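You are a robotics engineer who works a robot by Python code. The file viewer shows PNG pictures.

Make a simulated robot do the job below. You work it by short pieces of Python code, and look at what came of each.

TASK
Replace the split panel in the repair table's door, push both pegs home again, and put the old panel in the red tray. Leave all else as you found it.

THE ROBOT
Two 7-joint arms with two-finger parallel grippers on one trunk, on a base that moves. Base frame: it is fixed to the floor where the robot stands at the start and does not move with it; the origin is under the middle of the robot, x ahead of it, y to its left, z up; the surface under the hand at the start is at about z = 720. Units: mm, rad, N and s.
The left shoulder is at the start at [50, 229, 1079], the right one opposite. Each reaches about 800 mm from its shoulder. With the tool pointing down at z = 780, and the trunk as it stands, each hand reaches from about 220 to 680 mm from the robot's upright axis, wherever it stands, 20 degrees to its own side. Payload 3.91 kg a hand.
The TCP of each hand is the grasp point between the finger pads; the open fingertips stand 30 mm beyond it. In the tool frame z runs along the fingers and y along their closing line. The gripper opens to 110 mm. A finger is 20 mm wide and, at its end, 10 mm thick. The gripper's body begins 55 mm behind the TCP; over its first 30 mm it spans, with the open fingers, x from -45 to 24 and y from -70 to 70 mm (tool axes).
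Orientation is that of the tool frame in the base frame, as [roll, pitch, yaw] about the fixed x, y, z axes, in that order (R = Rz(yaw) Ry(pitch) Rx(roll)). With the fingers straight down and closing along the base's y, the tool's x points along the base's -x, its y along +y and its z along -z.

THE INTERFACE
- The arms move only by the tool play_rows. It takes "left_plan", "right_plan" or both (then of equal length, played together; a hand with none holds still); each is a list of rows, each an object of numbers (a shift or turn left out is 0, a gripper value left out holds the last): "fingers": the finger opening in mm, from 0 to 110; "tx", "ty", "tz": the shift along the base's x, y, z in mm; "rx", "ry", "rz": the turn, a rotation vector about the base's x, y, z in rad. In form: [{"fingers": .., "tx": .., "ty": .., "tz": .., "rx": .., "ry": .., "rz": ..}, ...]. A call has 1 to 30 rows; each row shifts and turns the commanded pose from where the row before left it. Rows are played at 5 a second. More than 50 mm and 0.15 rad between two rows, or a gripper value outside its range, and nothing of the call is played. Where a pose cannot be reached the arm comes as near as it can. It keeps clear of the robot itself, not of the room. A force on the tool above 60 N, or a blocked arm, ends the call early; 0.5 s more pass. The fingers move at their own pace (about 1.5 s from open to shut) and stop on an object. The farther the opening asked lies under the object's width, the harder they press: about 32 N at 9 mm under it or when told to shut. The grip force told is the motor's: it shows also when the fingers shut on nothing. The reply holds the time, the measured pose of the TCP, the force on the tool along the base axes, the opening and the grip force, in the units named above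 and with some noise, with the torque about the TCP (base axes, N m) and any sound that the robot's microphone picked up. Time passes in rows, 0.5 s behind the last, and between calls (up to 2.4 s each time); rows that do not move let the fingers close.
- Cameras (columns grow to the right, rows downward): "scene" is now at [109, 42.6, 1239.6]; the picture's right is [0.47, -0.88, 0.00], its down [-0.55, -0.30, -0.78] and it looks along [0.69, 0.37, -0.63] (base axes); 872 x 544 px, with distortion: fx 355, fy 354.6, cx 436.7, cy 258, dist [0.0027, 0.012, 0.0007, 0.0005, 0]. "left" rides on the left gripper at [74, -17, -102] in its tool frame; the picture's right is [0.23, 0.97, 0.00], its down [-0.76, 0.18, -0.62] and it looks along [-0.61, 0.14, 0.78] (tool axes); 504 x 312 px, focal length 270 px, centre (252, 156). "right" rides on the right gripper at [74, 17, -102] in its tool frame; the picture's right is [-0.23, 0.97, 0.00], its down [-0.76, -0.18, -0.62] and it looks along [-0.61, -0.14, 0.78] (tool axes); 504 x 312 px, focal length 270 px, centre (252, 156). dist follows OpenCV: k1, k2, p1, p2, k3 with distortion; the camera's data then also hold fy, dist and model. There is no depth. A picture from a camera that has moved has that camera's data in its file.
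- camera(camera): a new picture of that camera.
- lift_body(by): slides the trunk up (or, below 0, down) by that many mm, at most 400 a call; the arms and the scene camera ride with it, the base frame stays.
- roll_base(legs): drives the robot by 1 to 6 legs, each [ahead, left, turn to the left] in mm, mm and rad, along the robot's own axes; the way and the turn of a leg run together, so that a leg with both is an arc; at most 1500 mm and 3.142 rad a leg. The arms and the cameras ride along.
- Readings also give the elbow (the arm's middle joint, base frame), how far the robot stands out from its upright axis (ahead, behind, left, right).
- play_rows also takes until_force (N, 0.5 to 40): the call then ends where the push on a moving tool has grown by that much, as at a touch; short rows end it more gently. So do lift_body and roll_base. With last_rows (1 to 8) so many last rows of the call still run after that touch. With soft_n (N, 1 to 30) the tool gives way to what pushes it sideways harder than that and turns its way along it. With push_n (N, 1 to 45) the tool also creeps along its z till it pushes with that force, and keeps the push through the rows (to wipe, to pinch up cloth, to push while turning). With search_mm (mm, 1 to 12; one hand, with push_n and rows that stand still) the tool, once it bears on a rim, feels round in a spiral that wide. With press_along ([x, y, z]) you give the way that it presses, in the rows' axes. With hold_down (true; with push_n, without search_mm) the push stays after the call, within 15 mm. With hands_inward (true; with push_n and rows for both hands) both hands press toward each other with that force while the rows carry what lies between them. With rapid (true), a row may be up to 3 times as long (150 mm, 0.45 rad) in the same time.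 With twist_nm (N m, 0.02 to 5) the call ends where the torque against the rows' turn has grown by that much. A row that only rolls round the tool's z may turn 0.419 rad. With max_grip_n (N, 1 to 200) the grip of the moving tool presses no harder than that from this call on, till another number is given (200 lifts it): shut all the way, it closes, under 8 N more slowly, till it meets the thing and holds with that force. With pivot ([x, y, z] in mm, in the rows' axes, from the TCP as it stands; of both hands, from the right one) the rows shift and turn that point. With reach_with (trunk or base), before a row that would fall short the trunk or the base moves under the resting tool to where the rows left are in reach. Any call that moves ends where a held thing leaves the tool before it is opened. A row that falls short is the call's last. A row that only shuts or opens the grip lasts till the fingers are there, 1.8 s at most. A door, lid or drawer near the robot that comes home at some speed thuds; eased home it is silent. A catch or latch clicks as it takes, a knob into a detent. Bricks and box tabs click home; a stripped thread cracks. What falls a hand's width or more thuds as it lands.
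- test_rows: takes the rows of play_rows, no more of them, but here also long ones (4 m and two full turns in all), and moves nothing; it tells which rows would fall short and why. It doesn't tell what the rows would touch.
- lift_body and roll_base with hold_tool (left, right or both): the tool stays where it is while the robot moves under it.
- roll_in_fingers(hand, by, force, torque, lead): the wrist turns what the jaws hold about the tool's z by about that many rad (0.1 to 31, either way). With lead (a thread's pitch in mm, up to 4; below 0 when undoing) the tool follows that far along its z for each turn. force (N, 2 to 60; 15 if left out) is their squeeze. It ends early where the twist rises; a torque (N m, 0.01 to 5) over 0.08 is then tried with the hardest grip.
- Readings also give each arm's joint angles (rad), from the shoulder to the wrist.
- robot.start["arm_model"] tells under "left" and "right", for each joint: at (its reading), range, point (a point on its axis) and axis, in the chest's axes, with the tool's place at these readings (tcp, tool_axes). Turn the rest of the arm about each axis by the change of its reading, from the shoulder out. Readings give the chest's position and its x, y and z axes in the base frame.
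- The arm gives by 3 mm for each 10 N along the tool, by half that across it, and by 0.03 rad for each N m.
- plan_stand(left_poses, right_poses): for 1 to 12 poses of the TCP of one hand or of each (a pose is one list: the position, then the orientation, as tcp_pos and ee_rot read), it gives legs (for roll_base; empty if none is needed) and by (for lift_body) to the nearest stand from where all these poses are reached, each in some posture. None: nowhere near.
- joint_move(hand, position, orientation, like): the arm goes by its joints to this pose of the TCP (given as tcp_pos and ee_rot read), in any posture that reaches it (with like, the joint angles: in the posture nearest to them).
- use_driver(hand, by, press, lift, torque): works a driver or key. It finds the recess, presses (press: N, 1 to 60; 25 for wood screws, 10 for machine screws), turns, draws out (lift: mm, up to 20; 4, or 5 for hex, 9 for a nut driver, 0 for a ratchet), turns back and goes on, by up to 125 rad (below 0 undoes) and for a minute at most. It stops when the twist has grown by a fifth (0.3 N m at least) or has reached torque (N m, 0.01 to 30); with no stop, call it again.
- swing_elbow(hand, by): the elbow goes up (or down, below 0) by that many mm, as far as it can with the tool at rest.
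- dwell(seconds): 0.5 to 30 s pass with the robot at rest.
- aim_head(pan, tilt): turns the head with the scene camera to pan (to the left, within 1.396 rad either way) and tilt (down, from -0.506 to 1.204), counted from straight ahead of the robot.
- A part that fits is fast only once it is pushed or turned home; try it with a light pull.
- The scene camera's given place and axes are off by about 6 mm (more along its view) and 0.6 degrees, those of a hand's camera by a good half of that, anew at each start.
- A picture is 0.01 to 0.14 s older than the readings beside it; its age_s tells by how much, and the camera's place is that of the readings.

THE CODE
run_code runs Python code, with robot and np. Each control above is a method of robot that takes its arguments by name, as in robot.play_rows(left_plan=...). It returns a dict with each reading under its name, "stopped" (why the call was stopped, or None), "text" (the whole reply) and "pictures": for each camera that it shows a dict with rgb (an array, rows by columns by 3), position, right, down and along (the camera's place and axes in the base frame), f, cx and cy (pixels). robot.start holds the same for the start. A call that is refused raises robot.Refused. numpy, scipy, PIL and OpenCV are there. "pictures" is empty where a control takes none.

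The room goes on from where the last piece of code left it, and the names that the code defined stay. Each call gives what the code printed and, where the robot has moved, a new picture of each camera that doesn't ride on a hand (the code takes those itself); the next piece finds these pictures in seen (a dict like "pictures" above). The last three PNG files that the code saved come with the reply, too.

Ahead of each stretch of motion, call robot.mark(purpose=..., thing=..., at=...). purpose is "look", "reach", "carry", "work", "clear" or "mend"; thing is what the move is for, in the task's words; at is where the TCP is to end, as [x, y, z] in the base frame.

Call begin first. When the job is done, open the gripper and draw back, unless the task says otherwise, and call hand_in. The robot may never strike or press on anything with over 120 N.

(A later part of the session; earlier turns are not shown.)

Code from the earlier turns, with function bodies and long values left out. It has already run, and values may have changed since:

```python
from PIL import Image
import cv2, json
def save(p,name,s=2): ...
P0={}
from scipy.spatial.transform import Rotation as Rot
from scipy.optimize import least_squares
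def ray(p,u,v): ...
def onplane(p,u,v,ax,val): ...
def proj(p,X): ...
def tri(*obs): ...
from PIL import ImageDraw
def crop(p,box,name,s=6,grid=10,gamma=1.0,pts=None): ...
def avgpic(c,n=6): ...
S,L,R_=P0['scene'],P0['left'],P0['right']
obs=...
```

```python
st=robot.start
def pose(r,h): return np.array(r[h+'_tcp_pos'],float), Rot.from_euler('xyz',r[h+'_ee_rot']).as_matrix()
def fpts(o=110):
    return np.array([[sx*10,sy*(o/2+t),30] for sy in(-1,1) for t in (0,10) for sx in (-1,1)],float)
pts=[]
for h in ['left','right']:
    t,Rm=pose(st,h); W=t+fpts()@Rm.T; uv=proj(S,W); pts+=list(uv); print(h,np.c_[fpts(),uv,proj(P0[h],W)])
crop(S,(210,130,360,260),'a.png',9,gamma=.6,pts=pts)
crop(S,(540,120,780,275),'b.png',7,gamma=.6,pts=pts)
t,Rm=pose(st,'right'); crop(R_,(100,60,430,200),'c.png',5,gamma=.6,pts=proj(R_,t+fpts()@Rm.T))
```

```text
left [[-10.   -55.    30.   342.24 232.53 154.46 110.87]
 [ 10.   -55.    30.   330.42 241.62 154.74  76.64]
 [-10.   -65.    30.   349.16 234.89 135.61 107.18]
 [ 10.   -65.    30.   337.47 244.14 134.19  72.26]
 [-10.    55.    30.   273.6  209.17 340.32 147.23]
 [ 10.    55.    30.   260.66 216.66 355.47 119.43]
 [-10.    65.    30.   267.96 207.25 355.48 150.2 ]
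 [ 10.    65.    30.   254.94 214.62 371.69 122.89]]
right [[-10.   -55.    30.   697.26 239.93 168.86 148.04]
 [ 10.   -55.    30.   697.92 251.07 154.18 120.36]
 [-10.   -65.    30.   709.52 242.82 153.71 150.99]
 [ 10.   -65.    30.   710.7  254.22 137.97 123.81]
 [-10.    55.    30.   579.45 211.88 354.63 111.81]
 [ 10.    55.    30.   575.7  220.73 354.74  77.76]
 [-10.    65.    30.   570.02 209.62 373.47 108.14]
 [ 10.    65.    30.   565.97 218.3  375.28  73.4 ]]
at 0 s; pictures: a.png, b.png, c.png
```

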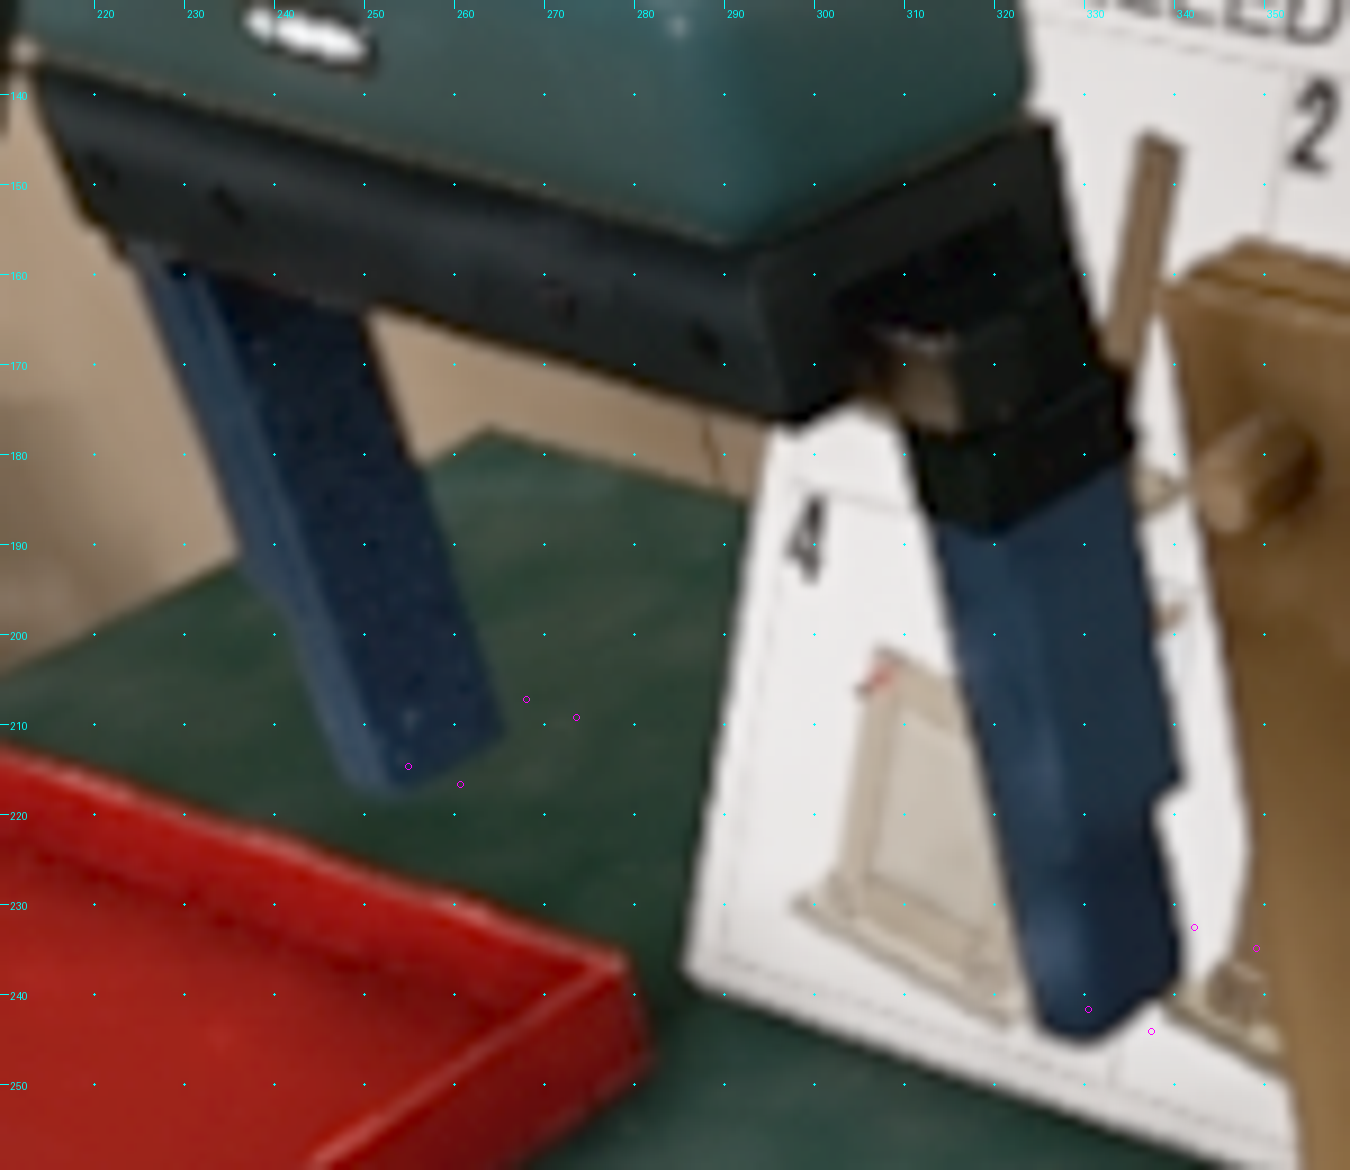

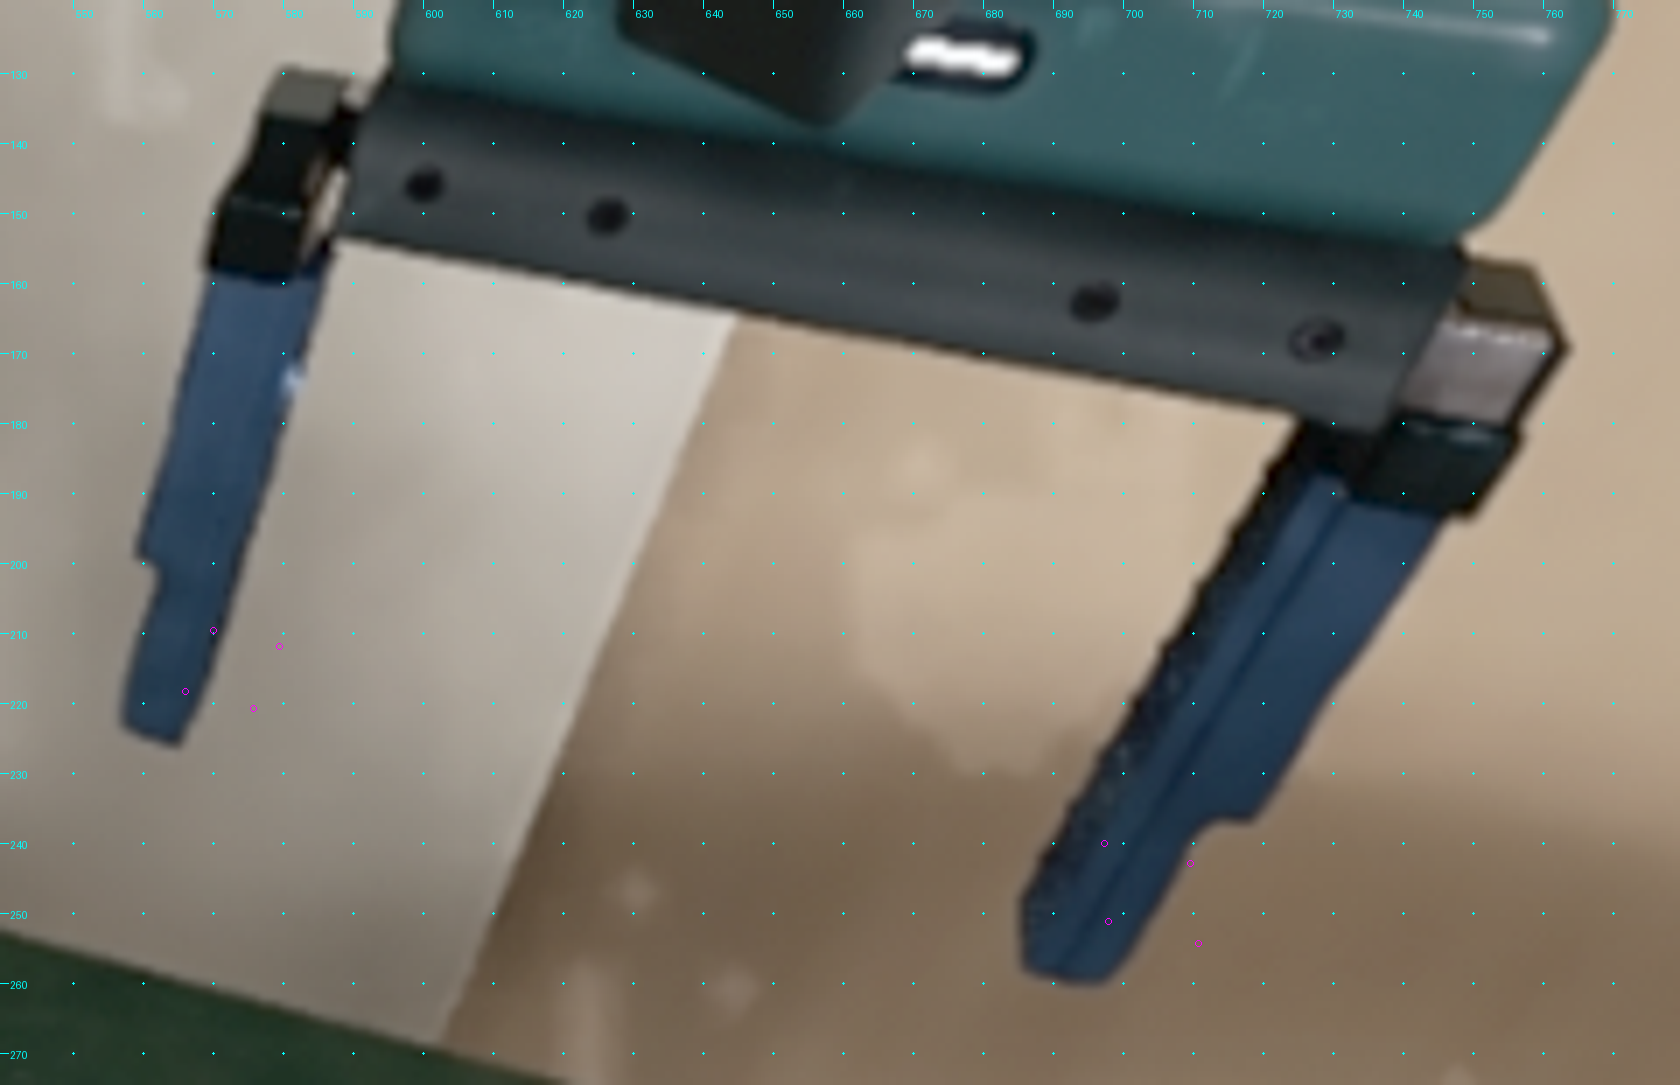

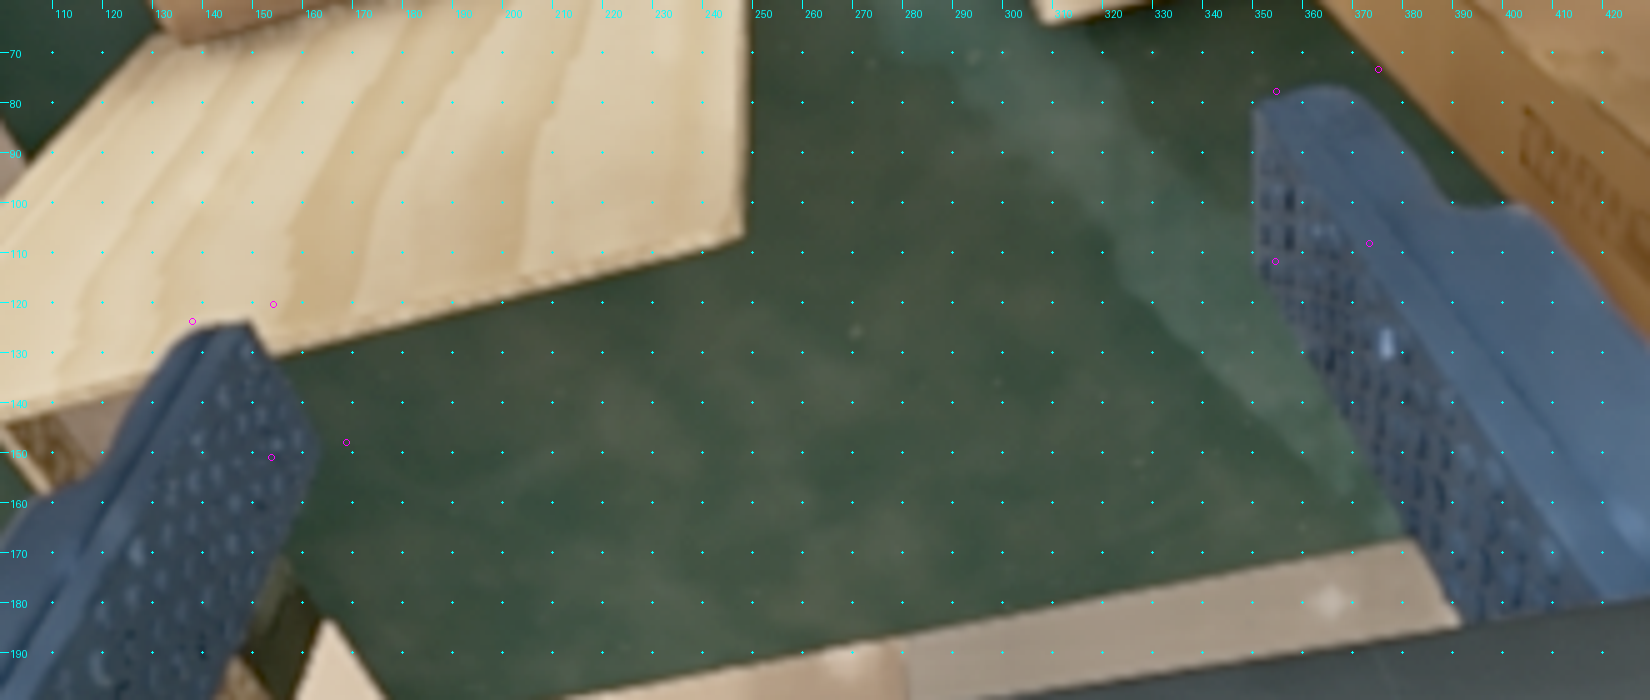

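```python
# bundle adjustment with a structural model
PR={}  # name:(prior, sigma)
for c,sp,sr in [('scene',5,.012),('left',2.5,.006),('right',2.5,.006)]:
    for i in range(3): PR[f'{c}t{i}']=(0,sp*(1.5 if i==2 else 1)); PR[f'{c}r{i}']=(0,sr)
PR.update(gx=(23,3),gz=(-65,5),ga=(25,5),gb=(45,5),fx=(9.5,.5),fz=(29.5,.5),fy=(0,.5),
 zt=(720,5),dx=(485,50),dy=(250,50),dyaw=(.05,.2),W=(135,20),Wi=(88,20),H=(1015,30),T=(26,8),zp=(735,10),zb=(780,20),zr=(970,20),
 px0=(-65,20),px1=(85,20),pw=(170,20),si=(15,5),pegy=(112,15),pegz=(995,20),pegl=(24,10),bx=(-35,15),by=(112,15),bz=(755,15),
 kx=(490,50),ky=(-100,50),kyaw=(0,.2),kw=(97,20),kt=(8,3),kz0=(730,15),kz1=(945,30),klean=(0,4),kdy=(0,5),ksx=(-30,15),ksy=(78,15),
 hx=(297,30),hy=(-48,30),hyaw=(.05,.1),hd=(22,5),hz=(745,15))
def Rz(a): return np.array([[np.cos(a),-np.sin(a),0],[np.sin(a),np.cos(a),0],[0,0,1]])
class Q(dict):
    __getattr__=dict.__getitem__
def D(q,x,y,z): return np.array([q.dx,q.dy,0])+Rz(q.dyaw)@[x,y,z]
def K(q,x,y,z): return np.array([q.kx,q.ky,0])+Rz(q.kyaw)@[x,y,z]
def Hb(q,x,y,z): return np.array([q.hx,q.hy,0])+Rz(q.hyaw)@[x,y,z]
PT={
'screwFR':lambda q:D(q,q.px0+q.si,-q.pw+q.si,q.zp+.7),'screwFL':lambda q:D(q,q.px0+q.si,q.pw-q.si,q.zp+.7),
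'screwBR':lambda q:D(q,q.px1-q.si,-q.pw+q.si,q.zp+.7),'screwBL':lambda q:D(q,q.px1-q.si,q.pw-q.si,q.zp+.7),
'plateFR':lambda q:D(q,q.px0,-q.pw,q.zp),'plateFL':lambda q:D(q,q.px0,q.pw,q.zp),'plateBR':lambda q:D(q,q.px1,-q.pw,q.zp),'plateBL':lambda q:D(q,q.px1,q.pw,q.zp),
'plateFRb':lambda q:D(q,q.px0,-q.pw,q.zt),'plateFLb':lambda q:D(q,q.px0,q.pw,q.zt),
'boltR':lambda q:D(q,q.bx,-q.by,q.bz),'boltL':lambda q:D(q,q.bx,q.by,q.bz),
'inBL':lambda q:D(q,0,q.Wi,q.zb),'inBR':lambda q:D(q,0,-q.Wi,q.zb),
'inTL':lambda q:D(q,0,q.Wi,q.zr),'inTR':lambda q:D(q,0,-q.Wi,q.zr),
'topIL':lambda q:D(q,0,q.Wi,q.H),'topIR':lambda q:D(q,0,-q.Wi,q.H),
'topFR':lambda q:D(q,0,-q.W,q.H),'topBR':lambda q:D(q,q.T,-q.W,q.H),'topFL':lambda q:D(q,0,q.W,q.H),'topBL':lambda q:D(q,q.T,q.W,q.H),
'pegR':lambda q:D(q,-q.pegl,-q.pegy,q.pegz),'pegL':lambda q:D(q,-q.pegl,q.pegy,q.pegz),
'holeR':lambda q:D(q,0,-q.pegy,q.pegz),'holeL':lambda q:D(q,0,q.pegy,q.pegz),
'rackL':lambda q:K(q,q.ksx,q.kdy+q.ksy,q.kz0+.7),'rackR':lambda q:K(q,q.ksx,q.kdy-q.ksy,q.kz0+.7),
'panTLb':lambda q:K(q,q.kt/2+q.klean,q.kw,q.kz1),'panTRb':lambda q:K(q,q.kt/2+q.klean,-q.kw,q.kz1),
'panTLf':lambda q:K(q,-q.kt/2+q.klean,q.kw,q.kz1),'panTRf':lambda q:K(q,-q.kt/2+q.klean,-q.kw,q.kz1),
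'panBL':lambda q:K(q,-q.kt/2,q.kw,q.kz0),'panBR':lambda q:K(q,-q.kt/2,-q.kw,q.kz0),
'hole1':lambda q:Hb(q,0,q.hd,q.hz),'hole2':lambda q:Hb(q,0,-q.hd,q.hz),
}
for c in P0: P0[c]['cam']=c
OBS=[]
def add(p,f,u,v,s=.7):
    OBS.append((p,PT[f] if isinstance(f,str) else f,u,v,s,f if isinstance(f,str) else 'tool'))
for k,o in obs.items():
    for p,u,v in o: add(p,k,u,v,.4 if k[:4] in('scre','rack','bolt') else .8)
add(L,'screwBL',258.6,133,.4); add(L,'plateBL',266,140); add(S,'plateFRb',505,405); add(S,'plateFLb',330,330.5)
add(S,'inTL',368.5,197.7);add(S,'inTR',485.7,227.5);add(S,'topIR',490.7,196.5);add(S,'topIL',364,166.7,1);add(S,'topFL',338.5,161.5);add(S,'topBL',348,155.7)
add(S,'pegL',345.5,184.7); add(R_,'holeR',463.5,70,1.5); add(S,'panBR',715.3,443); add(S,'panTLf',610,282.5,1)
add(S,'hole1',566.6,520.5,.4);add(S,'hole2',607.5,541.7,.6)
def toolpt(ps,f): 
    t,Rm=ps
    return lambda q: t+Rm@np.array(f(q),float)
def campose_tool(p):
    # tool pose that belongs to a hand picture
    return p['tool']
pl,pr=pose(st,'left'),pose(st,'right')
rs=[robot.camera(camera='left') for i in range(3)]
print(rs[0].keys()); print([r.get('left_tcp_pos') for r in rs])
print('cam in tool', (L['position']-pl[0])@pl[1], (R_['position']-pr[0])@pr[1])
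```

```text
dict_keys(['stopped', 'text', 'taken', 'pictures'])
[None, None, None]
cam in tool [  73.43  -19.44 -101.39] [  74.49   16.8  -101.66]
at 0 s; pictures: none, as the robot has not moved
```

```python
pl=(np.array([343.4,350.0,1037.9]),pl[1]); pr=(np.array([464.2,7.5,1067.0]),pr[1])
def tip(sx,sy,o=110): return lambda q:(sx*q.fx,sy*(o/2+q.fy),q.fz)
def gs(i): return lambda q:(q.gx,[-q.gb,-q.ga,q.ga,q.gb][i],q.gz)
# scene picture
for ps,f,u,v,s in [(pl,tip(-1,1),265.8,211.5,1),(pl,tip(1,1),254,218.7,1),(pl,tip(1,-1),324.5,244,1),
  (pl,gs(0),288,168,.8),(pl,gs(1),271.5,163,.8),(pl,gs(2),235,152.3,.8),(pl,gs(3),221,148.3,1),
  (pr,tip(1,1),565.3,226.3,1),(pr,tip(1,-1),685.6,258.3,1),(pr,tip(-1,-1),685,247.5,1.2),
  (pr,gs(0),727.7,168,.6),(pr,gs(1),695.8,162.6,.6),(pr,gs(2),626.3,150.4,.6),(pr,gs(3),600.1,146,.6)]:
    add(S,toolpt(ps,f),u,v,s)
def camtool(h):
    s=1 if h=='left' else -1
    al=np.array([-.6072,s*.1416,.7818]); al/=np.linalg.norm(al); ri=np.cross(al,[0,0,1.]); ri/=np.linalg.norm(ri); dn=np.cross(al,ri)
    return np.array([74,-s*17.3,-102.]),np.c_[ri,dn,al]
def tool_of(p):
    c,Rc=camtool(p['cam']); Rw=np.c_[p['right'],p['down'],p['along']]; Rm=Rot.from_matrix(Rw@Rc.T).as_matrix(); return p['position']-Rm@c,Rm
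print(camtool('left')); print(tool_of(L),tool_of(R_))
for f,u,v,s in [(gs(0),76,197.3,.6),(gs(1),176.7,211.7,.6),(gs(2),385,241.7,.6),(gs(3),458.7,252.3,.6),(tip(1,-1),154,73.3,1),(tip(-1,-1),154.3,105.5,1.3),(tip(1,1),358,116.7,1),(tip(-1,1),343,143,1)]: add(L,toolpt(tool_of(L),f),u,v,s)
for f,u,v,s in [(gs(0),53.3,260.7,.6),(gs(1),125.3,250.3,.6),(gs(2),329,222.3,.6),(gs(3),428,209,.6),(tip(1,-1),149.7,123.3,1),(tip(-1,-1),164,150,1.3),(tip(1,1),350,80.5,1),(tip(-1,1),350.3,113,1.3)]: add(R_,toolpt(tool_of(R_),f),u,v,s)
def corr(p,q=None):
    q=q or FIT; c=p['cam']; Rw=np.c_[p['right'],p['down'],p['along']]
    Rw=Rot.from_matrix(Rw).as_matrix()
    o=dict(p); o['position']=p['position']+Rw@[q[f'{c}t{i}'] for i in range(3)]
    Rn=Rw@Rot.from_rotvec([q[f'{c}r{i}'] for i in range(3)]).as_matrix()
    o['right'],o['down'],o['along']=Rn.T; return o
def resid(x,names,detail=False):
    q=Q(zip(names,x)); out=[(q[n]-PR[n][0])/PR[n][1] for n in names]; cc={}
    for p,f,u,v,s,nm in OBS:
        if id(p) not in cc: cc[id(p)]=corr(p,q)
        e=proj(cc[id(p)],f(q))[0]-[u+.5,v+.5]; out+=list(e/s)
        if detail and np.abs(e/s).max()>2: print('  big',p['cam'],nm,u,v,e)
    return np.array(out)
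FIT=None
def fit(show=True):
    global FIT
    names=list(PR); x0=[(FIT or {}).get(n,PR[n][0]) for n in names]
    s=least_squares(resid,x0,args=(names,),x_scale=[PR[n][1] for n in names],loss='soft_l1',f_scale=2)
    FIT=Q(zip(names,s.x)); sd=np.sqrt(np.diag(np.linalg.inv(s.jac.T@s.jac))); resid(s.x,names,True)
    if show: print('cost',s.cost,len(s.fun)); print('; '.join(f'{n} {v:.4g}±{e:.2g}' for n,v,e in zip(names,s.x,sd)))
fit()
for k in ['pegR','pegL','holeR','holeL','hole1','hole2']: print(k,PT[k](FIT))
```

```text
(array([  74. ,  -17.3, -102. ]), array([[ 0.23, -0.76, -0.61],
       [ 0.97,  0.18,  0.14],
       [-0.  , -0.62,  0.78]]))
(array([ 344.05,  349.05, 1037.34]), array([[-1., -0.,  0.],
       [-0.,  1., -0.],
       [-0., -0., -1.]])) (array([ 464.16,    7.23, 1066.87]), array([[-1., -0., -0.],
       [-0.,  1., -0.],
       [ 0., -0., -1.]]))
  big scene panTLb 613 278.7 [-1.76  0.37]
cost 29.541326702847932 230
scenet0 1.51±1.1; scener0 0.003436±0.0031; scenet1 -3.28±1.3; scener1 0.01744±0.0024; scenet2 -3.075±0.68; scener2 -0.008069±0.0013; leftt0 -2.728±0.24; leftr0 -0.001997±0.0028; leftt1 1.407±0.54; leftr1 -0.003144±0.0019; leftt2 0.3352±0.75; leftr2 0.001505±0.0015; rightt0 2.096±0.26; rightr0 0.003751±0.0031; rightt1 -0.9392±0.55; rightr1 -0.002836±0.0021; rightt2 -1.197±0.75; rightr2 -0.0007095±0.0018; gx 22.89±0.49; gz -64.03±0.71; ga 25.23±0.14; gb 46.05±0.23; fx 9.495±0.22; fz 29.61±0.49; fy 0.6553±0.27; zt 720.3±2.1; dx 471.2±0.78; dy 244.8±0.48; dyaw 0.04268±0.0019; W 134.3±0.43; Wi 88.73±0.48; H 1038±0.97; T 22.97±0.65; zp 739.5±1.7; zb 789.1±2; zr 992.6±1.3; px0 -58.5±0.9; px1 81.23±1.2; pw 169.1±0.58; si 14.92±0.35; pegy 112±0.52; pegz 1015±1.1; pegl 17.97±0.68; bx -33.07±0.93; by 109.3±0.47; bz 763.9±1.7; kx 498.6±1.6; ky -103.4±0.88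; kyaw 0.04297±0.0032; kw 100.3±0.59; kt 7.179±0.77; kz0 734.4±2.2; kz1 953.6±1.4; klean 3.294±1.3; kdy 0.2874±0.59; ksx -30.66±0.87; ksy 79.83±0.48; hx 304.9±5.8; hy -60.34±3; hyaw 0.04731±0.017; hd 22.14±0.74; hz 746.4±15
pegR [ 458.    132.16 1014.61]
pegL [ 448.44  355.97 1014.61]
holeR [ 475.96  132.93 1014.61]
holeL [ 466.4   356.73 1014.61]
hole1 [303.81 -38.23 746.44]
hole2 [305.9  -82.45 746.44]
at 0 s; pictures: none, as the robot has not moved
```

```python
Sc=corr(S)
for k,(u,v,z) in {'tray1':(83,261,750),'tray2':(192,208,750),'tray3':(280,237,750),'tray4':(180,304,750),'tray4b':(185,317,720),'tray3b':(282,249,720),'edge1':(216,440,720),'edge2':(370,540,720),'corner':(733,305,720),'redge':(798,540,720),'sheetBL':(285.5,238.5,720),'sheetB':(353,261,720)}.items():
    print(k,onplane(Sc,u+.5,v+.5,2,z))
for x in (600,640,680): print('sheetTR',onplane(Sc,474.5,145,0,x))
AM=st['arm_model']
def fk(h,qj,chest=(0,0,1079)):
    m=AM[h]; Rm=np.eye(3); t=np.zeros(3); pts=[]
    for i in range(7):
        a=np.array(m['axis'][i]); a/=np.linalg.norm(a); p=np.array(m['point'][i]); pts.append(Rm@p+t)
        Ri=Rot.from_rotvec(a*(qj[i]-m['at'][i])).as_matrix()
        t=t+Rm@(p-Ri@p); Rm=Rm@Ri
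    return Rm@m['tcp']+t+chest, Rm@np.array(m['tool_axes']).T, np.array(pts)+chest
RD=np.diag([-1.,1,-1])
YAW=FIT.dyaw
def Ry(a): return Rot.from_rotvec([0,a,0]).as_matrix()
def Rx(a): return Rot.from_rotvec([a,0,0]).as_matrix()
RH=Rz(YAW)@Ry(-np.pi/2)@RD
print(RH)
def row(a,b,f=None):
    d=b[0]-a[0]; rv=Rot.from_matrix(b[1]@a[1].T).as_rotvec()
    r=dict(tx=d[0],ty=d[1],tz=d[2],rx=rv[0],ry=rv[1],rz=rv[2]); r={k:float(v) for k,v in r.items()}
    if f is not None: r['fingers']=float(f)
    return r
CMD={'left':pl,'right':pr}
def test(h,wps,start=None):
    a=start or CMD[h]; rows=[]
    for w in wps: w=(np.array(w[0],float),w[1]); rows.append(row(a,w)); a=w
    r=robot.test_rows(**{h+'_plan':rows}); print(h,r['text']); return r
q=FIT
for h,sg,hole in [('right',-1,'hole2'),('left',1,'hole1')]:
    test(h,[(D(q,-90,sg*112,1015),RH),(D(q,-32,sg*112,1015),RH),(D(q,-80,sg*112,1015),RH),(PT[hole](q)+[0,0,90],Rz(YAW)@RD),(PT[hole](q)+[0,0,35],Rz(YAW)@RD)])
```

```text
tray1 [289.74 973.44 750.  ]
tray2 [537.02 983.44 750.  ]
tray3 [552.37 683.06 750.  ]
tray4 [305.52 678.35 750.  ]
tray4b [300.54 676.04 720.  ]
tray3b [545.45 679.7  720.  ]
edge1 [176.64 419.33 720.  ]
edge2 [185.39 158.95 720.  ]
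corner [ 852.45 -267.64  720.  ]
redge [ 428.5  -284.01  720.  ]
sheetBL [581.17 705.19 720.  ]
sheetB [590.91 501.96 720.  ]
sheetTR [ 600.    230.51 1045.82]
sheetTR [ 640.    245.95 1029.66]
sheetTR [ 680.    261.4  1013.49]
[[-0.   -0.04  1.  ]
 [-0.    1.    0.04]
 [-1.    0.   -0.  ]]
right every row is in reach
left left hand would fall short: row 1, 2, 3, 4, 5 (row 1: joint 4 at its end (1 is at the shoulder); short by 20.0 mm and 0.785 rad; another posture of the arm reaches the last pose; with reach_with the robot looks for a place from which the rows are in reach)
at 0 s; pictures: scene
```

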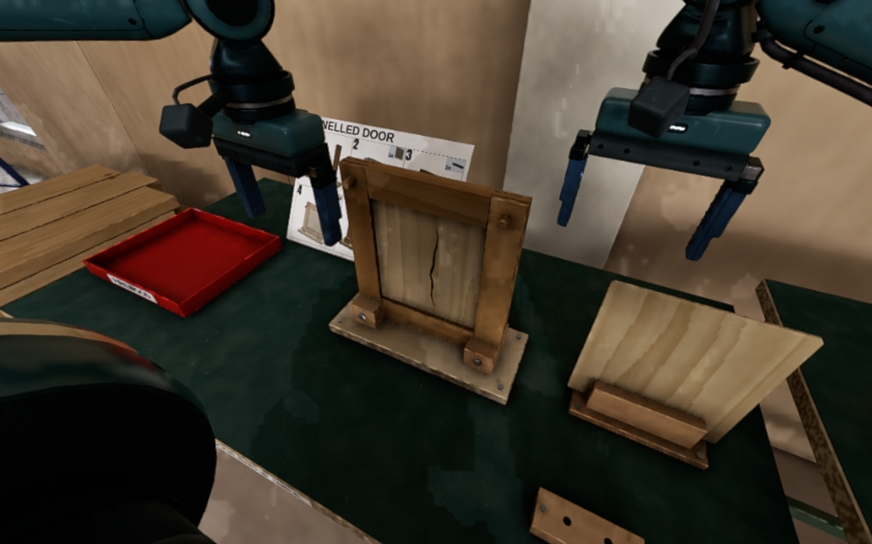

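```python
def rodr(a,th):
    Kx=np.array([[0,-a[2],a[1]],[a[2],0,-a[0]],[-a[1],a[0],0]]); return np.eye(3)+np.sin(th)*Kx+(1-np.cos(th))*Kx@Kx
AMn={h:dict(ax=np.array(AM[h]['axis'])/np.linalg.norm(AM[h]['axis'],axis=1)[:,None],p=np.array(AM[h]['point']),at=np.array(AM[h]['at']),rg=np.array(AM[h]['range']),tcp=np.array(AM[h]['tcp']),R=np.array(AM[h]['tool_axes']).T) for h in AM}
def fk(h,qj,chest=(0,0,1079)):
    m=AMn[h]; Rm=np.eye(3); t=np.array(chest,float); pts=[];axs=[]
    for i in range(7):
        a=m['ax'][i];p=m['p'][i]; pts.append(Rm@p+t); axs.append(Rm@a)
        Ri=rodr(a,qj[i]-m['at'][i]); t=t+Rm@(p-Ri@p); Rm=Rm@Ri
    return Rm@m['tcp']+t, Rm@m['R'], np.array(pts),np.array(axs)
def ik(h,T,Rm,q0,chest,it=40,k=.3):
    m=AMn[h]; qj=np.array(q0,float); lo,hi=m['rg'].T
    for i in range(it):
        t,Rr,pts,axs=fk(h,qj,chest)
        e=np.r_[(T-t)/300,Rot.from_matrix(Rm@Rr.T).as_rotvec()]
        J=np.r_[np.cross(axs,t-pts).T/300,axs.T]
        Jp=J.T@np.linalg.inv(J@J.T+1e-3*np.eye(6))
        g=(np.exp(-(qj-lo)/.2)-np.exp(-(hi-qj)/.2))*k*(i<it-4)
        dq=Jp@e+(np.eye(7)-Jp@J)@g; dq*=min(1,.5/np.abs(dq).max()) if np.abs(dq).max()>0 else 1
        qj=np.clip(qj+dq,lo,hi)
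    t,Rr,pts,axs=fk(h,qj,chest)
    err=np.linalg.norm(T-t)+300*Rot.from_matrix(Rm@Rr.T).magnitude()
    return qj,err,np.minimum(qj-lo,hi-qj).min(),pts[3]
rng=np.random.default_rng(0)
def iks(h,T,Rm,chest,n=14,show=3):
    out=[]
    for i in range(n):
        lo,hi=AMn[h]['rg'].T
        s=ik(h,np.array(T,float),Rm,AMn[h]['at'] if i==0 else rng.uniform(lo,hi),chest,60)
        if s[1]<2 and all(np.abs(s[0]-o[0]).max()>.6 for o in out): out.append(s)
    out.sort(key=lambda s:-s[2])
    for s in out[:show]: print('    ',s[0],'margin %.2f'%s[2],'elbow',s[3].round())
    return out
for bx,dz in [(0,100),(0,190),(-50,100),(-50,190)]:
    ch=(bx,0,1079+dz); print(ch)
    for nm,T in [('grip',D(q,-32,112,1015)),('out',D(q,-75,112,1015))]:
        print(' ',nm); iks('left',T,RH,ch)
def eul(Rm): return [float(v) for v in Rot.from_matrix(Rm).as_euler('xyz')]
RP=Rz(YAW+np.pi/2)@RD; RPm=Rz(YAW-np.pi/2)@RD
def PS(T,Rm): return [float(v) for v in T]+eul(Rm)
print(robot.plan_stand(left_poses=[PS(D(q,-32,112,1015),RH),PS(D(q,-80,112,1015),RH),PS([304,-38,780],RD),PS([500,-103,945],RPm),PS(D(q,11,0,1260),RPm),PS(D(q,11,0,990),RPm)],right_poses=[PS(D(q,-32,-112,1015),RH),PS(D(q,-80,-112,1015),RH),PS([304,-82,780],RD),PS(D(q,11,0,1030),RP),PS(D(q,11,0,1090),RP)])['text'])
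```

```text
(0, 0, 1179)
  grip
     [-0.43  0.56  0.26  2.32 -0.05 -0.41  0.65] margin 0.19 elbow [-41. 398. 934.]
     [-0.18 -0.05  0.52  2.32 -2.36  0.71  2.54] margin 0.19 elbow [ 13. 222. 871.]
     [ 1.14  1.56 -1.84  2.32 -0.86 -1.02  2.16] margin 0.19 elbow [  68.  539. 1165.]
  out
     [-0.58  0.43  0.37  2.42  0.15 -0.35  0.4 ] margin 0.09 elbow [-88. 364. 935.]
     [ 1.04  1.66 -1.85  2.42 -0.97 -1.07  2.19] margin 0.09 elbow [  40.  539. 1178.]
     [-0.23  1.72 -0.65  2.42  2.18  1.2  -0.86] margin 0.09 elbow [  73.  537. 1207.]
(0, 0, 1269)
  grip
     [-0.45  0.4   0.18  2.09 -0.33 -0.13  0.77] margin 0.42 elbow [ -56.  353. 1005.]
     [-0.48  0.57  0.09  2.09 -0.97 -0.24  1.51] margin 0.42 elbow [ -52.  397. 1028.]
     [-0.36  0.08  0.37  2.09 -2.06  0.31  2.29] margin 0.42 elbow [-40. 260. 973.]
  out
     [-0.6   0.33  0.25  2.18 -0.17 -0.06  0.58] margin 0.33 elbow [ -99.  335. 1018.]
     [-0.53  0.11  0.37  2.18  1.24 -0.23 -0.95] margin 0.33 elbow [-89. 271. 994.]
     [ 0.34  1.43 -1.35  2.18 -1.17 -1.19  2.3 ] margin 0.33 elbow [  74.  533. 1212.]
(-50, 0, 1179)
  grip
     [-0.23  0.62  0.13  2.18 -0.1  -0.45  0.72] margin 0.33 elbow [-37. 412. 931.]
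     [-0.01 -0.06  0.48  2.18 -2.45  0.73  2.53] margin 0.33 elbow [ 15. 219. 869.]
     [-0.11  0.17  0.34  2.18  0.54 -0.57 -0.26] margin 0.33 elbow [-15. 289. 875.]
  out
     [-0.4   0.58  0.23  2.3  -0.09 -0.43  0.7 ] margin 0.21 elbow [-82. 403. 935.]
     [-0.51  1.28 -0.04  2.3  -0.8  -0.8   1.89] margin 0.21 elbow [ -26.  526. 1092.]
     [-0.15 -0.06  0.51  2.3  -2.38  0.71  2.54] margin 0.21 elbow [-30. 220. 870.]
(-50, 0, 1269)
  grip
     [-0.27  0.45  0.09  1.96 -0.37 -0.18  0.83] margin 0.55 elbow [-55. 366. 996.]
     [ 0.53  1.27 -1.3   1.96 -1.01 -0.97  2.24] margin 0.55 elbow [  60.  520. 1178.]
     [ 1.09  1.27 -1.94  1.96 -0.96 -1.11  2.34] margin 0.55 elbow [  95.  519. 1211.]
  out
     [-0.42  0.41  0.16  2.08 -0.37 -0.14  0.81] margin 0.44 elbow [ -99.  356. 1003.]
     [-0.33  0.07  0.36  2.08 -2.09  0.32  2.3 ] margin 0.44 elbow [-82. 258. 971.]
     [-0.35  0.12  0.33  2.08  0.99 -0.28 -0.75] margin 0.44 elbow [-87. 272. 974.]
code9:41: UserWarning: Gimbal lock detected. Setting third angle to zero since it is not possible to uniquely determine all angles.
  print(robot.plan_stand(left_poses=[PS(D(q,-32,112,1015),RH),PS(D(q,-80,112,1015),RH),PS([304,-38,780],RD),PS([500,-103,945],RPm),PS(D(q,11,0,1260),RPm),PS(D(q,11,0,990),RPm)],right_poses=[PS(D(q,-32,-112,1015),RH),PS(D(q,-80,-112,1015),RH),PS([304,-82,780],RD),PS(D(q,11,0,1030),RP),PS(D(q,11,0,1090),RP)])['text'])
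legs: None
by: None
at 0 s; pictures: scene
```

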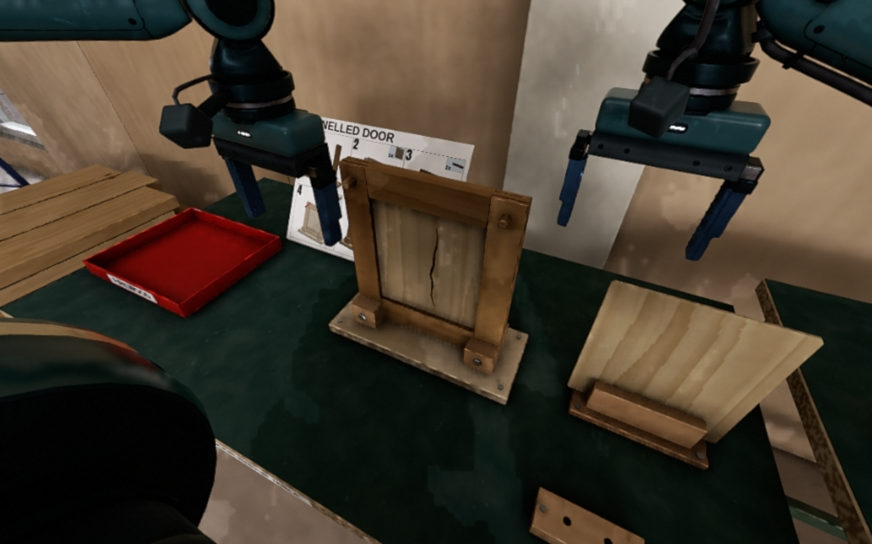

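```python
import warnings; warnings.filterwarnings('ignore')
from scipy.spatial.transform import Slerp
def simpath(h,wps,chest,q0=None):
    qj=np.array(AMn[h]['at'] if q0 is None else q0); a=fk(h,qj,chest)[:2]
    for nm,T,Rm in wps:
        T=np.array(T,float); rv=Rot.from_matrix(Rm@a[1].T).as_rotvec(); n=int(max(np.linalg.norm(T-a[0])/40,np.linalg.norm(rv)/.15))+1; mm=9;me=0
        for i in range(1,n+1):
            qj,e,m,el=ik(h,a[0]+(T-a[0])*i/n,Rot.from_rotvec(rv*i/n).as_matrix()@a[1],qj,chest,10,.2); mm=min(mm,m);me=max(me,e)
        print(f'{nm:8s}',qj,'minmargin %.2f err %.1f'%(mm,me),el.round()); a=(T,Rm)
RDy=Rz(YAW)@RD
for ch in [(-12,210,1229)]:
  for nm,RR in [('+90',RP),('-90',RPm)]:
    print(ch,nm)
    simpath('right',[('preL',D(q,-90,112,1015),RH),('pegL',D(q,-32,112,1015),RH),('out',D(q,-80,112,1015),RH),('blk',[304,-38,790],RDy),('preR',D(q,-80,-112,1015),RH),('pegR',D(q,-32,-112,1015),RH),('blk',[304,-82,790],RDy),
      ('prerail',D(q,11,0,1100),RR),('rail',D(q,11,0,1030),RR),('table',[300,180,760],RR),('prerack',[500,-103,1010],RR),('rack',[500,-103,945],RR),('over',D(q,11,0,1265),RR),('in',D(q,11,0,990),RR)],ch)
    simpath('left',[('pre',D(q,11,0,1090),RR),('in',D(q,11,0,990),RR),('over',D(q,11,0,1265),RR),('park',[400,650,1200],RR)],ch)
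```

```text
(-12, 210, 1229) +90
preL     [ 1.52 -0.4  -2.27  1.64 -2.86  2.01 -0.82] minmargin 0.00 err 74.2 [ 316.  116. 1202.]
pegL     [ 1.56 -0.4  -2.3   1.51 -2.86  1.83 -0.82] minmargin 0.00 err 58.6 [ 317.  116. 1212.]
out      [ 1.53 -0.4  -2.27  1.62 -2.86  1.98 -0.82] minmargin 0.00 err 68.6 [ 317.  116. 1204.]
blk      [ 1.3   0.94 -2.17  1.99 -2.14  0.94 -1.89] minmargin 0.00 err 14.1 [ 224. -260. 1166.]
preR     [ 1.8  -0.21 -2.57  2.24 -2.86  2.01 -0.26] minmargin 0.00 err 126.0 [ 335.   56. 1281.]
pegR     [ 1.84 -0.14 -2.57  2.12 -2.86  1.9  -0.32] minmargin 0.00 err 73.8 [ 337.   35. 1293.]
blk      [ 1.24  1.08 -2.09  1.97 -2.12  0.93 -2.07] minmargin 0.00 err 104.5 [ 186. -285. 1168.]
prerail  [ 1.64  0.07 -1.47  1.24 -1.54  1.69 -3.  ] minmargin 0.00 err 174.8 [ 348.  -21. 1253.]
rail     [ 1.57  0.08 -1.59  1.26 -1.57  1.55 -3.  ] minmargin 0.00 err 173.1 [ 349.  -24. 1227.]
table    [ 1.38  0.09 -2.35  1.71 -1.96  0.83 -2.91] minmargin 0.00 err 151.9 [ 340.  -34. 1158.]
prerack  [ 1.64  0.92 -1.76  1.52 -1.52  1.44 -3.  ] minmargin 0.00 err 347.7 [ 242. -253. 1239.]
rack     [ 1.52  0.89 -1.79  1.48 -1.58  1.31 -3.  ] minmargin 0.00 err 349.0 [ 248. -247. 1213.]
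over     [ 1.89 -0.06 -1.26  0.92 -1.48  1.99 -3.  ] minmargin 0.00 err 325.1 [ 329.   18. 1331.]
in       [ 1.53  0.07 -1.67  1.24 -1.58  1.46 -3.  ] minmargin 0.00 err 195.7 [ 348.  -22. 1214.]
pre      [-1.15  2.57  1.22  1.52  1.95 -1.35  2.74] minmargin 0.00 err 206.4 [ 288.  592. 1333.]
in       [-1.15  2.57  1.03  1.56  1.89 -1.1   2.77] minmargin 0.00 err 258.1 [ 288.  593. 1329.]
over     [-1.    2.57  1.41  1.29  2.11 -1.71  2.64] minmargin 0.00 err 235.5 [ 268.  591. 1372.]
park     [-0.44  1.99  0.63  1.62  1.96 -1.69  1.91] minmargin 0.00 err 167.1 [ 110.  718. 1346.]
(-12, 210, 1229) -90
preL     [ 1.52 -0.4  -2.27  1.64 -2.86  2.01 -0.82] minmargin 0.00 err 74.2 [ 316.  116. 1202.]
pegL     [ 1.56 -0.4  -2.3   1.51 -2.86  1.83 -0.82] minmargin 0.00 err 58.6 [ 317.  116. 1212.]
out      [ 1.53 -0.4  -2.27  1.62 -2.86  1.98 -0.82] minmargin 0.00 err 68.6 [ 317.  116. 1204.]
blk      [ 1.3   0.94 -2.17  1.99 -2.14  0.94 -1.89] minmargin 0.00 err 14.1 [ 224. -260. 1166.]
preR     [ 1.8  -0.21 -2.57  2.24 -2.86  2.01 -0.26] minmargin 0.00 err 126.0 [ 335.   56. 1281.]
pegR     [ 1.84 -0.14 -2.57  2.12 -2.86  1.9  -0.32] minmargin 0.00 err 73.8 [ 337.   35. 1293.]
blk      [ 1.24  1.08 -2.09  1.97 -2.12  0.93 -2.07] minmargin 0.00 err 104.5 [ 186. -285. 1168.]
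prerail  [ 1.76  0.07 -1.65  1.24 -1.37  1.57 -0.46] minmargin 0.43 err 0.0 [ 343.  -21. 1286.]
rail     [ 1.67  0.07 -1.74  1.26 -1.43  1.44 -0.44] minmargin 0.47 err 0.0 [ 348.  -21. 1255.]
table    [ 1.14  0.27 -2.03  1.71 -2.12  1.11  0.06] minmargin 0.52 err 0.0 [ 310.  -84. 1093.]
prerack  [ 1.63  0.92 -1.74  1.52 -1.53  1.44 -1.02] minmargin 0.56 err 0.0 [ 242. -253. 1237.]
rack     [ 1.51  0.89 -1.78  1.47 -1.58  1.31 -1.02] minmargin 0.63 err 0.0 [ 248. -247. 1212.]
over     [ 2.14 -0.04 -1.77  0.92 -0.98  1.74 -0.65] minmargin 0.26 err 0.0 [ 300.   14. 1392.]
in       [ 1.71  0.03 -1.96  1.24 -1.3   1.26 -0.47] minmargin 0.36 err 0.0 [ 346.   -9. 1266.]
pre      [-1.15  2.57  1.22  1.52  1.94 -1.36 -0.41] minmargin 0.00 err 206.6 [ 288.  592. 1333.]
in       [-1.15  2.57  1.04  1.56  1.89 -1.11 -0.37] minmargin 0.00 err 258.4 [ 288.  593. 1329.]
over     [-1.01  2.57  1.42  1.28  2.1  -1.72 -0.49] minmargin 0.00 err 235.5 [ 269.  591. 1371.]
park     [-0.44  1.98  0.64  1.62  1.95 -1.7  -1.23] minmargin 0.00 err 166.9 [ 111.  718. 1345.]
at 0 s; pictures: none, as the robot has not moved
```

```python
import time
def tests(h,wps,sh,start=None):
    a=start or CMD[h]; rows=[]
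    for nm,T,Rm in wps: w=(np.array(T,float)-sh,Rm); rows.append(row(a,w)); a=w
    try: r=robot.test_rows(**{h+'_plan':rows})['text']
    except robot.Refused as e: r='refused '+str(e)
    print(h,sh,r[:260])
wR=[('preL',D(q,-90,112,1015),RH),('pegL',D(q,-32,112,1015),RH),('out',D(q,-80,112,1015),RH),('blk',[304,-38,790],RDy),('preR',D(q,-80,-112,1015),RH),('pegR',D(q,-32,-112,1015),RH),('blk',[304,-82,790],RDy),
      ('prerail',D(q,11,0,1100),RPm),('rail',D(q,11,0,1030),RPm),('table',[300,180,760],RPm),('rack',[500,-103,945],RPm),('over',D(q,11,0,1265),RPm)]
wL=[('pre',D(q,11,0,1090),RPm),('in',D(q,11,0,990),RPm),('over',D(q,11,0,1265),RPm),('park',[400,650,1200],RPm)]
t0=time.time()
for sh in [(-10,210,150),(-10,210,50),(-10,150,50),(-10,150,100),(-50,200,50)]:
    sh=np.array(sh); tests('right',wR,sh); tests('left',wL,sh)
print(time.time()-t0)
```

```text
right [-10 210 150] right hand would fall short: row 1, 2, 3, 5, 6, 7 (row 1: joint 2, 5, 6 at its end (1 is at the shoulder); short by 15.0 mm and 0.087 rad; another posture of the arm reaches the last pose; with reach_with the robot looks for a place from which the rows are in 
left [-10 210 150] left hand would fall short: row 1, 2, 3, 4 (row 1: joint 1, 2 at its end (1 is at the shoulder); short by 102.0 mm and 0.436 rad; another posture of the arm reaches the last pose; with reach_with the robot looks for a place from which the rows are in reach)
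right [-10 210  50] right hand would fall short: row 1, 5, 6, 7 (row 1: joint 2, 6 at its end (1 is at the shoulder); short by 3.0 mm and 0.017 rad; another posture of the arm reaches the last pose; with reach_with the robot looks for a place from which the rows are in reach)
left [-10 210  50] left hand would fall short: row 1, 2, 3, 4 (row 1: joint 1, 2 at its end (1 is at the shoulder); short by 101.0 mm and 0.436 rad; another posture of the arm reaches the last pose; with reach_with the robot looks for a place from which the rows are in reach)
right [-10 150  50] right hand would fall short: row 1, 2, 3, 12 (row 1: joint 2, 5 at its end (1 is at the shoulder); short by 23.0 mm and 0.14 rad; the last pose is in reach with the trunk moved by 200.0 mm; with reach_with the robot looks for a place from which the rows are in
left [-10 150  50] left hand would fall short: row 1, 2, 3, 4 (row 1: joint 1, 2 at its end (1 is at the shoulder); short by 49.0 mm and 0.244 rad; another posture of the arm reaches the last pose; with reach_with the robot looks for a place from which the rows are in reach)
right [-10 150 100] right hand would fall short: row 1, 2, 3, 4, 12 (row 1: joint 2, 5 at its end (1 is at the shoulder); short by 31.0 mm and 0.175 rad; the last pose is in reach with the trunk moved by 150.0 mm; with reach_with the robot looks for a place from which the rows ar
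left [-10 150 100] left hand would fall short: row 1, 2, 3, 4 (row 1: joint 1, 2 at its end (1 is at the shoulder); short by 46.0 mm and 0.227 rad; another posture of the arm reaches the last pose; with reach_with the robot looks for a place from which the rows are in reach)
right [-50 200  50] right hand would fall short: row 12 (row 12: joint 6 at its end (1 is at the shoulder); short by 53.0 mm and 0.0 rad; the last pose is in reach with the trunk moved by 100.0 mm; with reach_with the robot looks for a place from which the rows are in reach)
left [-50 200  50] left hand would fall short: row 1, 2, 3, 4 (row 1: joint 1, 2 at its end (1 is at the shoulder); short by 113.0 mm and 0.471 rad; another posture of the arm reaches the last pose; with reach_with the robot looks for a place from which the rows are in reach)
19.802027225494385
at 0 s; pictures: scene
```

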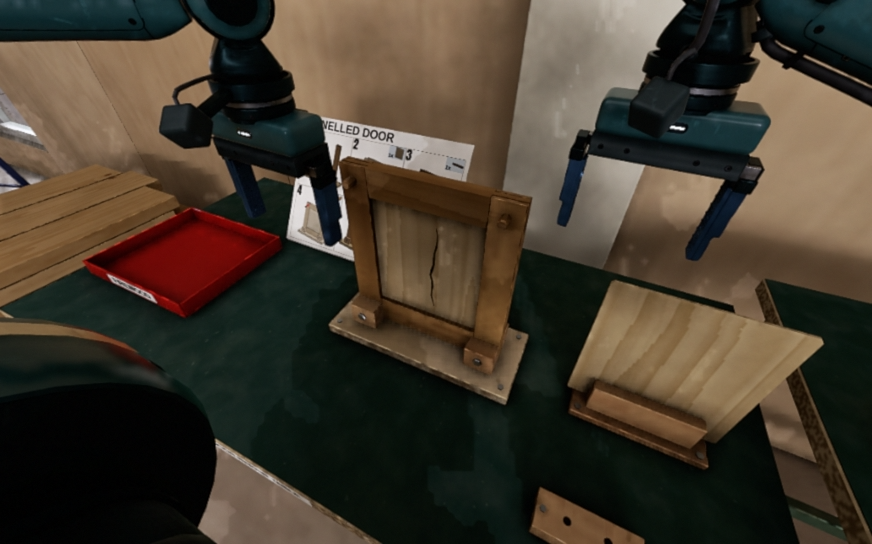

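```python
def swiv(h,pts):
    Sx,E,W=pts[1],pts[3],pts[5]; u=(W-Sx)/np.linalg.norm(W-Sx); dn=np.array([0,0,-1.]); dn-=u*(u@dn); dn/=np.linalg.norm(dn)
    out=np.cross(u,dn)*(1 if h=='left' else -1); e=E-Sx
    return np.arctan2(e@out,e@dn)
def iksw(h,T,Rm,sw,q0,chest,it=25):
    qj=np.array(q0,float)
    for i in range(it):
        t,Rr,pts,axs=fk(h,qj,chest); s0=swiv(h,pts)
        e=np.r_[(T-t)/300,Rot.from_matrix(Rm@Rr.T).as_rotvec(),sw-s0]
        if np.abs(e).max()<1e-3: break
        js=[]
        for j in range(7):
            p2=pts.copy(); p2[j+1:]+=1e-4*np.cross(axs[j],pts[j+1:]-pts[j]); js.append((swiv(h,p2)-s0)/1e-4 if j<4 else 0)
        J=np.r_[np.cross(axs,t-pts).T/300,axs.T,[js]]
        dq=np.linalg.solve(J.T@J+1e-4*np.eye(7),J.T@e); qj+=dq*min(1,.5/np.abs(dq).max())
    return qj,np.abs(e).max()<2e-3,pts[3]
wrap=lambda a:(a+np.pi)%(2*np.pi)-np.pi
def scan(h,T,Rm,chest,sws=np.radians([0,20,40,60,80,100,120]),branch=None,show=False):
    lo,hi=AMn[h]['rg'].T; qj=np.array([.6,.1,-.6,1.6,-1.5,1,0]); res=[]
    br=branch or (1 if h=='right' else -1)
    for sw in sws:
        q2,ok,el=iksw(h,np.array(T,float),Rm,sw,qj,chest)
        if not ok: res.append(-9); continue
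        qj=q2; q2=wrap(q2)
        if q2[5]*br<0: q2[5]*=-1; q2[4]+=np.pi; q2[6]+=np.pi; q2=wrap(q2)
        m=np.minimum(q2-lo,hi-q2); res.append(m.min())
        if show: print('   ',round(np.degrees(sw)),q2,'%.2f'%m.min(),el.round())
    return np.array(res)
for sh in [(-10,210,150),(-50,245,150),(-50,245,50),(-70,245,150),(-70,280,150)]:
    ch=np.array(sh)+[0,0,1079]; print(sh)
    for nm,T,Rm in [wR[i] for i in (2,4,3,8,9,10,11)]: print(f'  {nm:7s}',scan('right',T,Rm,ch))
ch=np.array((-50,245,1229))
for i in (2,4,3): print(wR[i][0]); scan('right',wR[i][1],wR[i][2],ch,show=True)
```

```text
(-10, 210, 150)
  out     [ 0.14  0.22  0.25  0.2   0.06 -0.23 -0.1 ]
  preR    [ 0.29  0.29  0.29  0.29  0.21  0.02 -0.09]
  blk     [-0.28 -0.02  0.21  0.4   0.51  0.51  0.21]
  rail    [-0.28 -0.15 -0.03  0.14  0.35  0.48  0.42]
  table   [-0.28 -0.01  0.23  0.45  0.63  0.43  0.16]
  rack    [-0.28 -0.07  0.06  0.24  0.46  0.7   0.28]
  over    [-0.45 -0.41 -0.31 -0.17 -0.01  0.15  0.29]
(-50, 245, 150)
  out     [ 0.19  0.3   0.36  0.31  0.16 -0.15 -0.08]
  preR    [0.32 0.32 0.32 0.32 0.32 0.26 0.07]
  blk     [-0.28 -0.07  0.2   0.42  0.62  0.65  0.27]
  rail    [-0.28 -0.09  0.01  0.17  0.35  0.51  0.46]
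  table   [-0.28 -0.01  0.24  0.46  0.66  0.5   0.2 ]
  rack    [-0.28  0.03  0.14  0.3   0.48  0.68  0.34]
  over    [-0.36 -0.33 -0.25 -0.13  0.    0.13  0.25]
(-50, 245, 50)
  out     [ 0.08  0.21  0.3   0.22  0.04 -0.27  0.03]
  preR    [ 0.11  0.11  0.11  0.11  0.11  0.06 -0.13]
  blk     [-0.28 -0.12  0.03  0.25  0.43  0.43  0.09]
  rail    [-0.29 -0.25 -0.14  0.02  0.2   0.38  0.46]
  table   [-0.28 -0.01  0.13  0.33  0.57  0.58  0.28]
  rack    [-0.28 -0.18 -0.06  0.12  0.32  0.53  0.26]
  over    [-9 -9 -9 -9 -9 -9 -9]
(-70, 245, 150)
  out     [ 0.17  0.29  0.36  0.37  0.16 -0.14 -0.11]
  preR    [0.38 0.38 0.38 0.38 0.38 0.28 0.07]
  blk     [-0.28 -0.07  0.19  0.41  0.59  0.72  0.29]
  rail    [-0.28 -0.03  0.06  0.2   0.36  0.47  0.41]
  table   [-0.28 -0.    0.25  0.48  0.69  0.52  0.22]
  rack    [-0.28  0.09  0.18  0.32  0.49  0.68  0.37]
  over    [-0.28 -0.22 -0.17 -0.08  0.01  0.11  0.2 ]
(-70, 280, 150)
  out     [ 0.25  0.39  0.47  0.38  0.2  -0.09 -0.16]
  preR    [0.34 0.34 0.34 0.34 0.34 0.34 0.12]
  blk     [-0.28 -0.11  0.08  0.3   0.48  0.62  0.32]
  rail    [-0.28 -0.08  0.03  0.18  0.36  0.54  0.5 ]
  table   [-0.28 -0.01  0.24  0.47  0.66  0.55  0.22]
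  rack    [-0.28  0.08  0.2   0.34  0.5   0.67  0.37]
  over    [-0.33 -0.31 -0.23 -0.12  0.    0.13  0.24]
out
    0 [ 0.13 -0.21 -1.02  1.67  1.79  1.03 -1.97] 0.19 [ 48.  97. 933.]
    20 [ 0.36 -0.1  -1.22  1.67  1.98  1.28 -1.89] 0.30 [114.  65. 944.]
    40 [ 0.61 -0.04 -1.45  1.67  2.19  1.51 -1.76] 0.36 [178.  48. 976.]
    60 [ 0.86 -0.04 -1.68  1.67  2.43  1.7  -1.58] 0.31 [ 233.   47. 1026.]
    80 [ 1.11 -0.09 -1.9   1.67  2.7   1.84 -1.35] 0.16 [ 272.   63. 1086.]
    100 [ 1.34 -0.2  -2.11  1.67  3.02  1.92 -1.09] -0.15 [ 290.   94. 1151.]
    120 [ 1.56 -0.35 -2.29  1.67 -2.94  1.91 -0.81] -0.08 [ 286.  136. 1211.]
preR
    0 [-0.22  0.11 -0.46  2.19  2.25  0.56 -2.33] 0.32 [-49.  -9. 923.]
    20 [-0.05  0.37 -0.67  2.19  2.17  0.82 -2.04] 0.32 [  2. -84. 935.]
    40 [ 0.2   0.58 -0.96  2.19  2.19  1.08 -1.82] 0.32 [  65. -140.  968.]
    60 [ 0.55  0.71 -1.34  2.19  2.27  1.33 -1.61] 0.32 [ 134. -170. 1019.]
    80 [ 0.95  0.71 -1.77  2.19  2.39  1.55 -1.39] 0.32 [ 199. -172. 1082.]
    100 [ 1.31  0.59 -2.16  2.19  2.57  1.75 -1.14] 0.26 [ 254. -143. 1149.]
    120 [ 1.56  0.39 -2.45  2.19  2.79  1.89 -0.85] 0.07 [ 292.  -89. 1211.]
blk
    0 [-0.02 -0.    0.18  1.86 -3.14  1.84  2.92] -0.28 [ 14.  13. 919.]
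    20 [-0.04  0.27 -0.04  1.86 -2.86  1.8  -3.07] -0.07 [  9. -66. 930.]
    40 [ 0.01  0.54 -0.27  1.86 -2.61  1.69 -2.81] 0.20 [  22. -140.  961.]
    60 [ 0.15  0.79 -0.58  1.86 -2.4   1.52 -2.58] 0.42 [  51. -198. 1009.]
    80 [ 0.47  0.99 -1.04  1.86 -2.23  1.31 -2.38] 0.62 [  93. -233. 1068.]
    100 [ 0.98  1.04 -1.7   1.86 -2.08  1.08 -2.22] 0.65 [ 143. -242. 1131.]
    120 [ 1.44  0.93 -2.29  1.86 -1.97  0.82 -2.06] 0.27 [ 195. -223. 1190.]
at 0 s; pictures: none, as the robot has not moved
```

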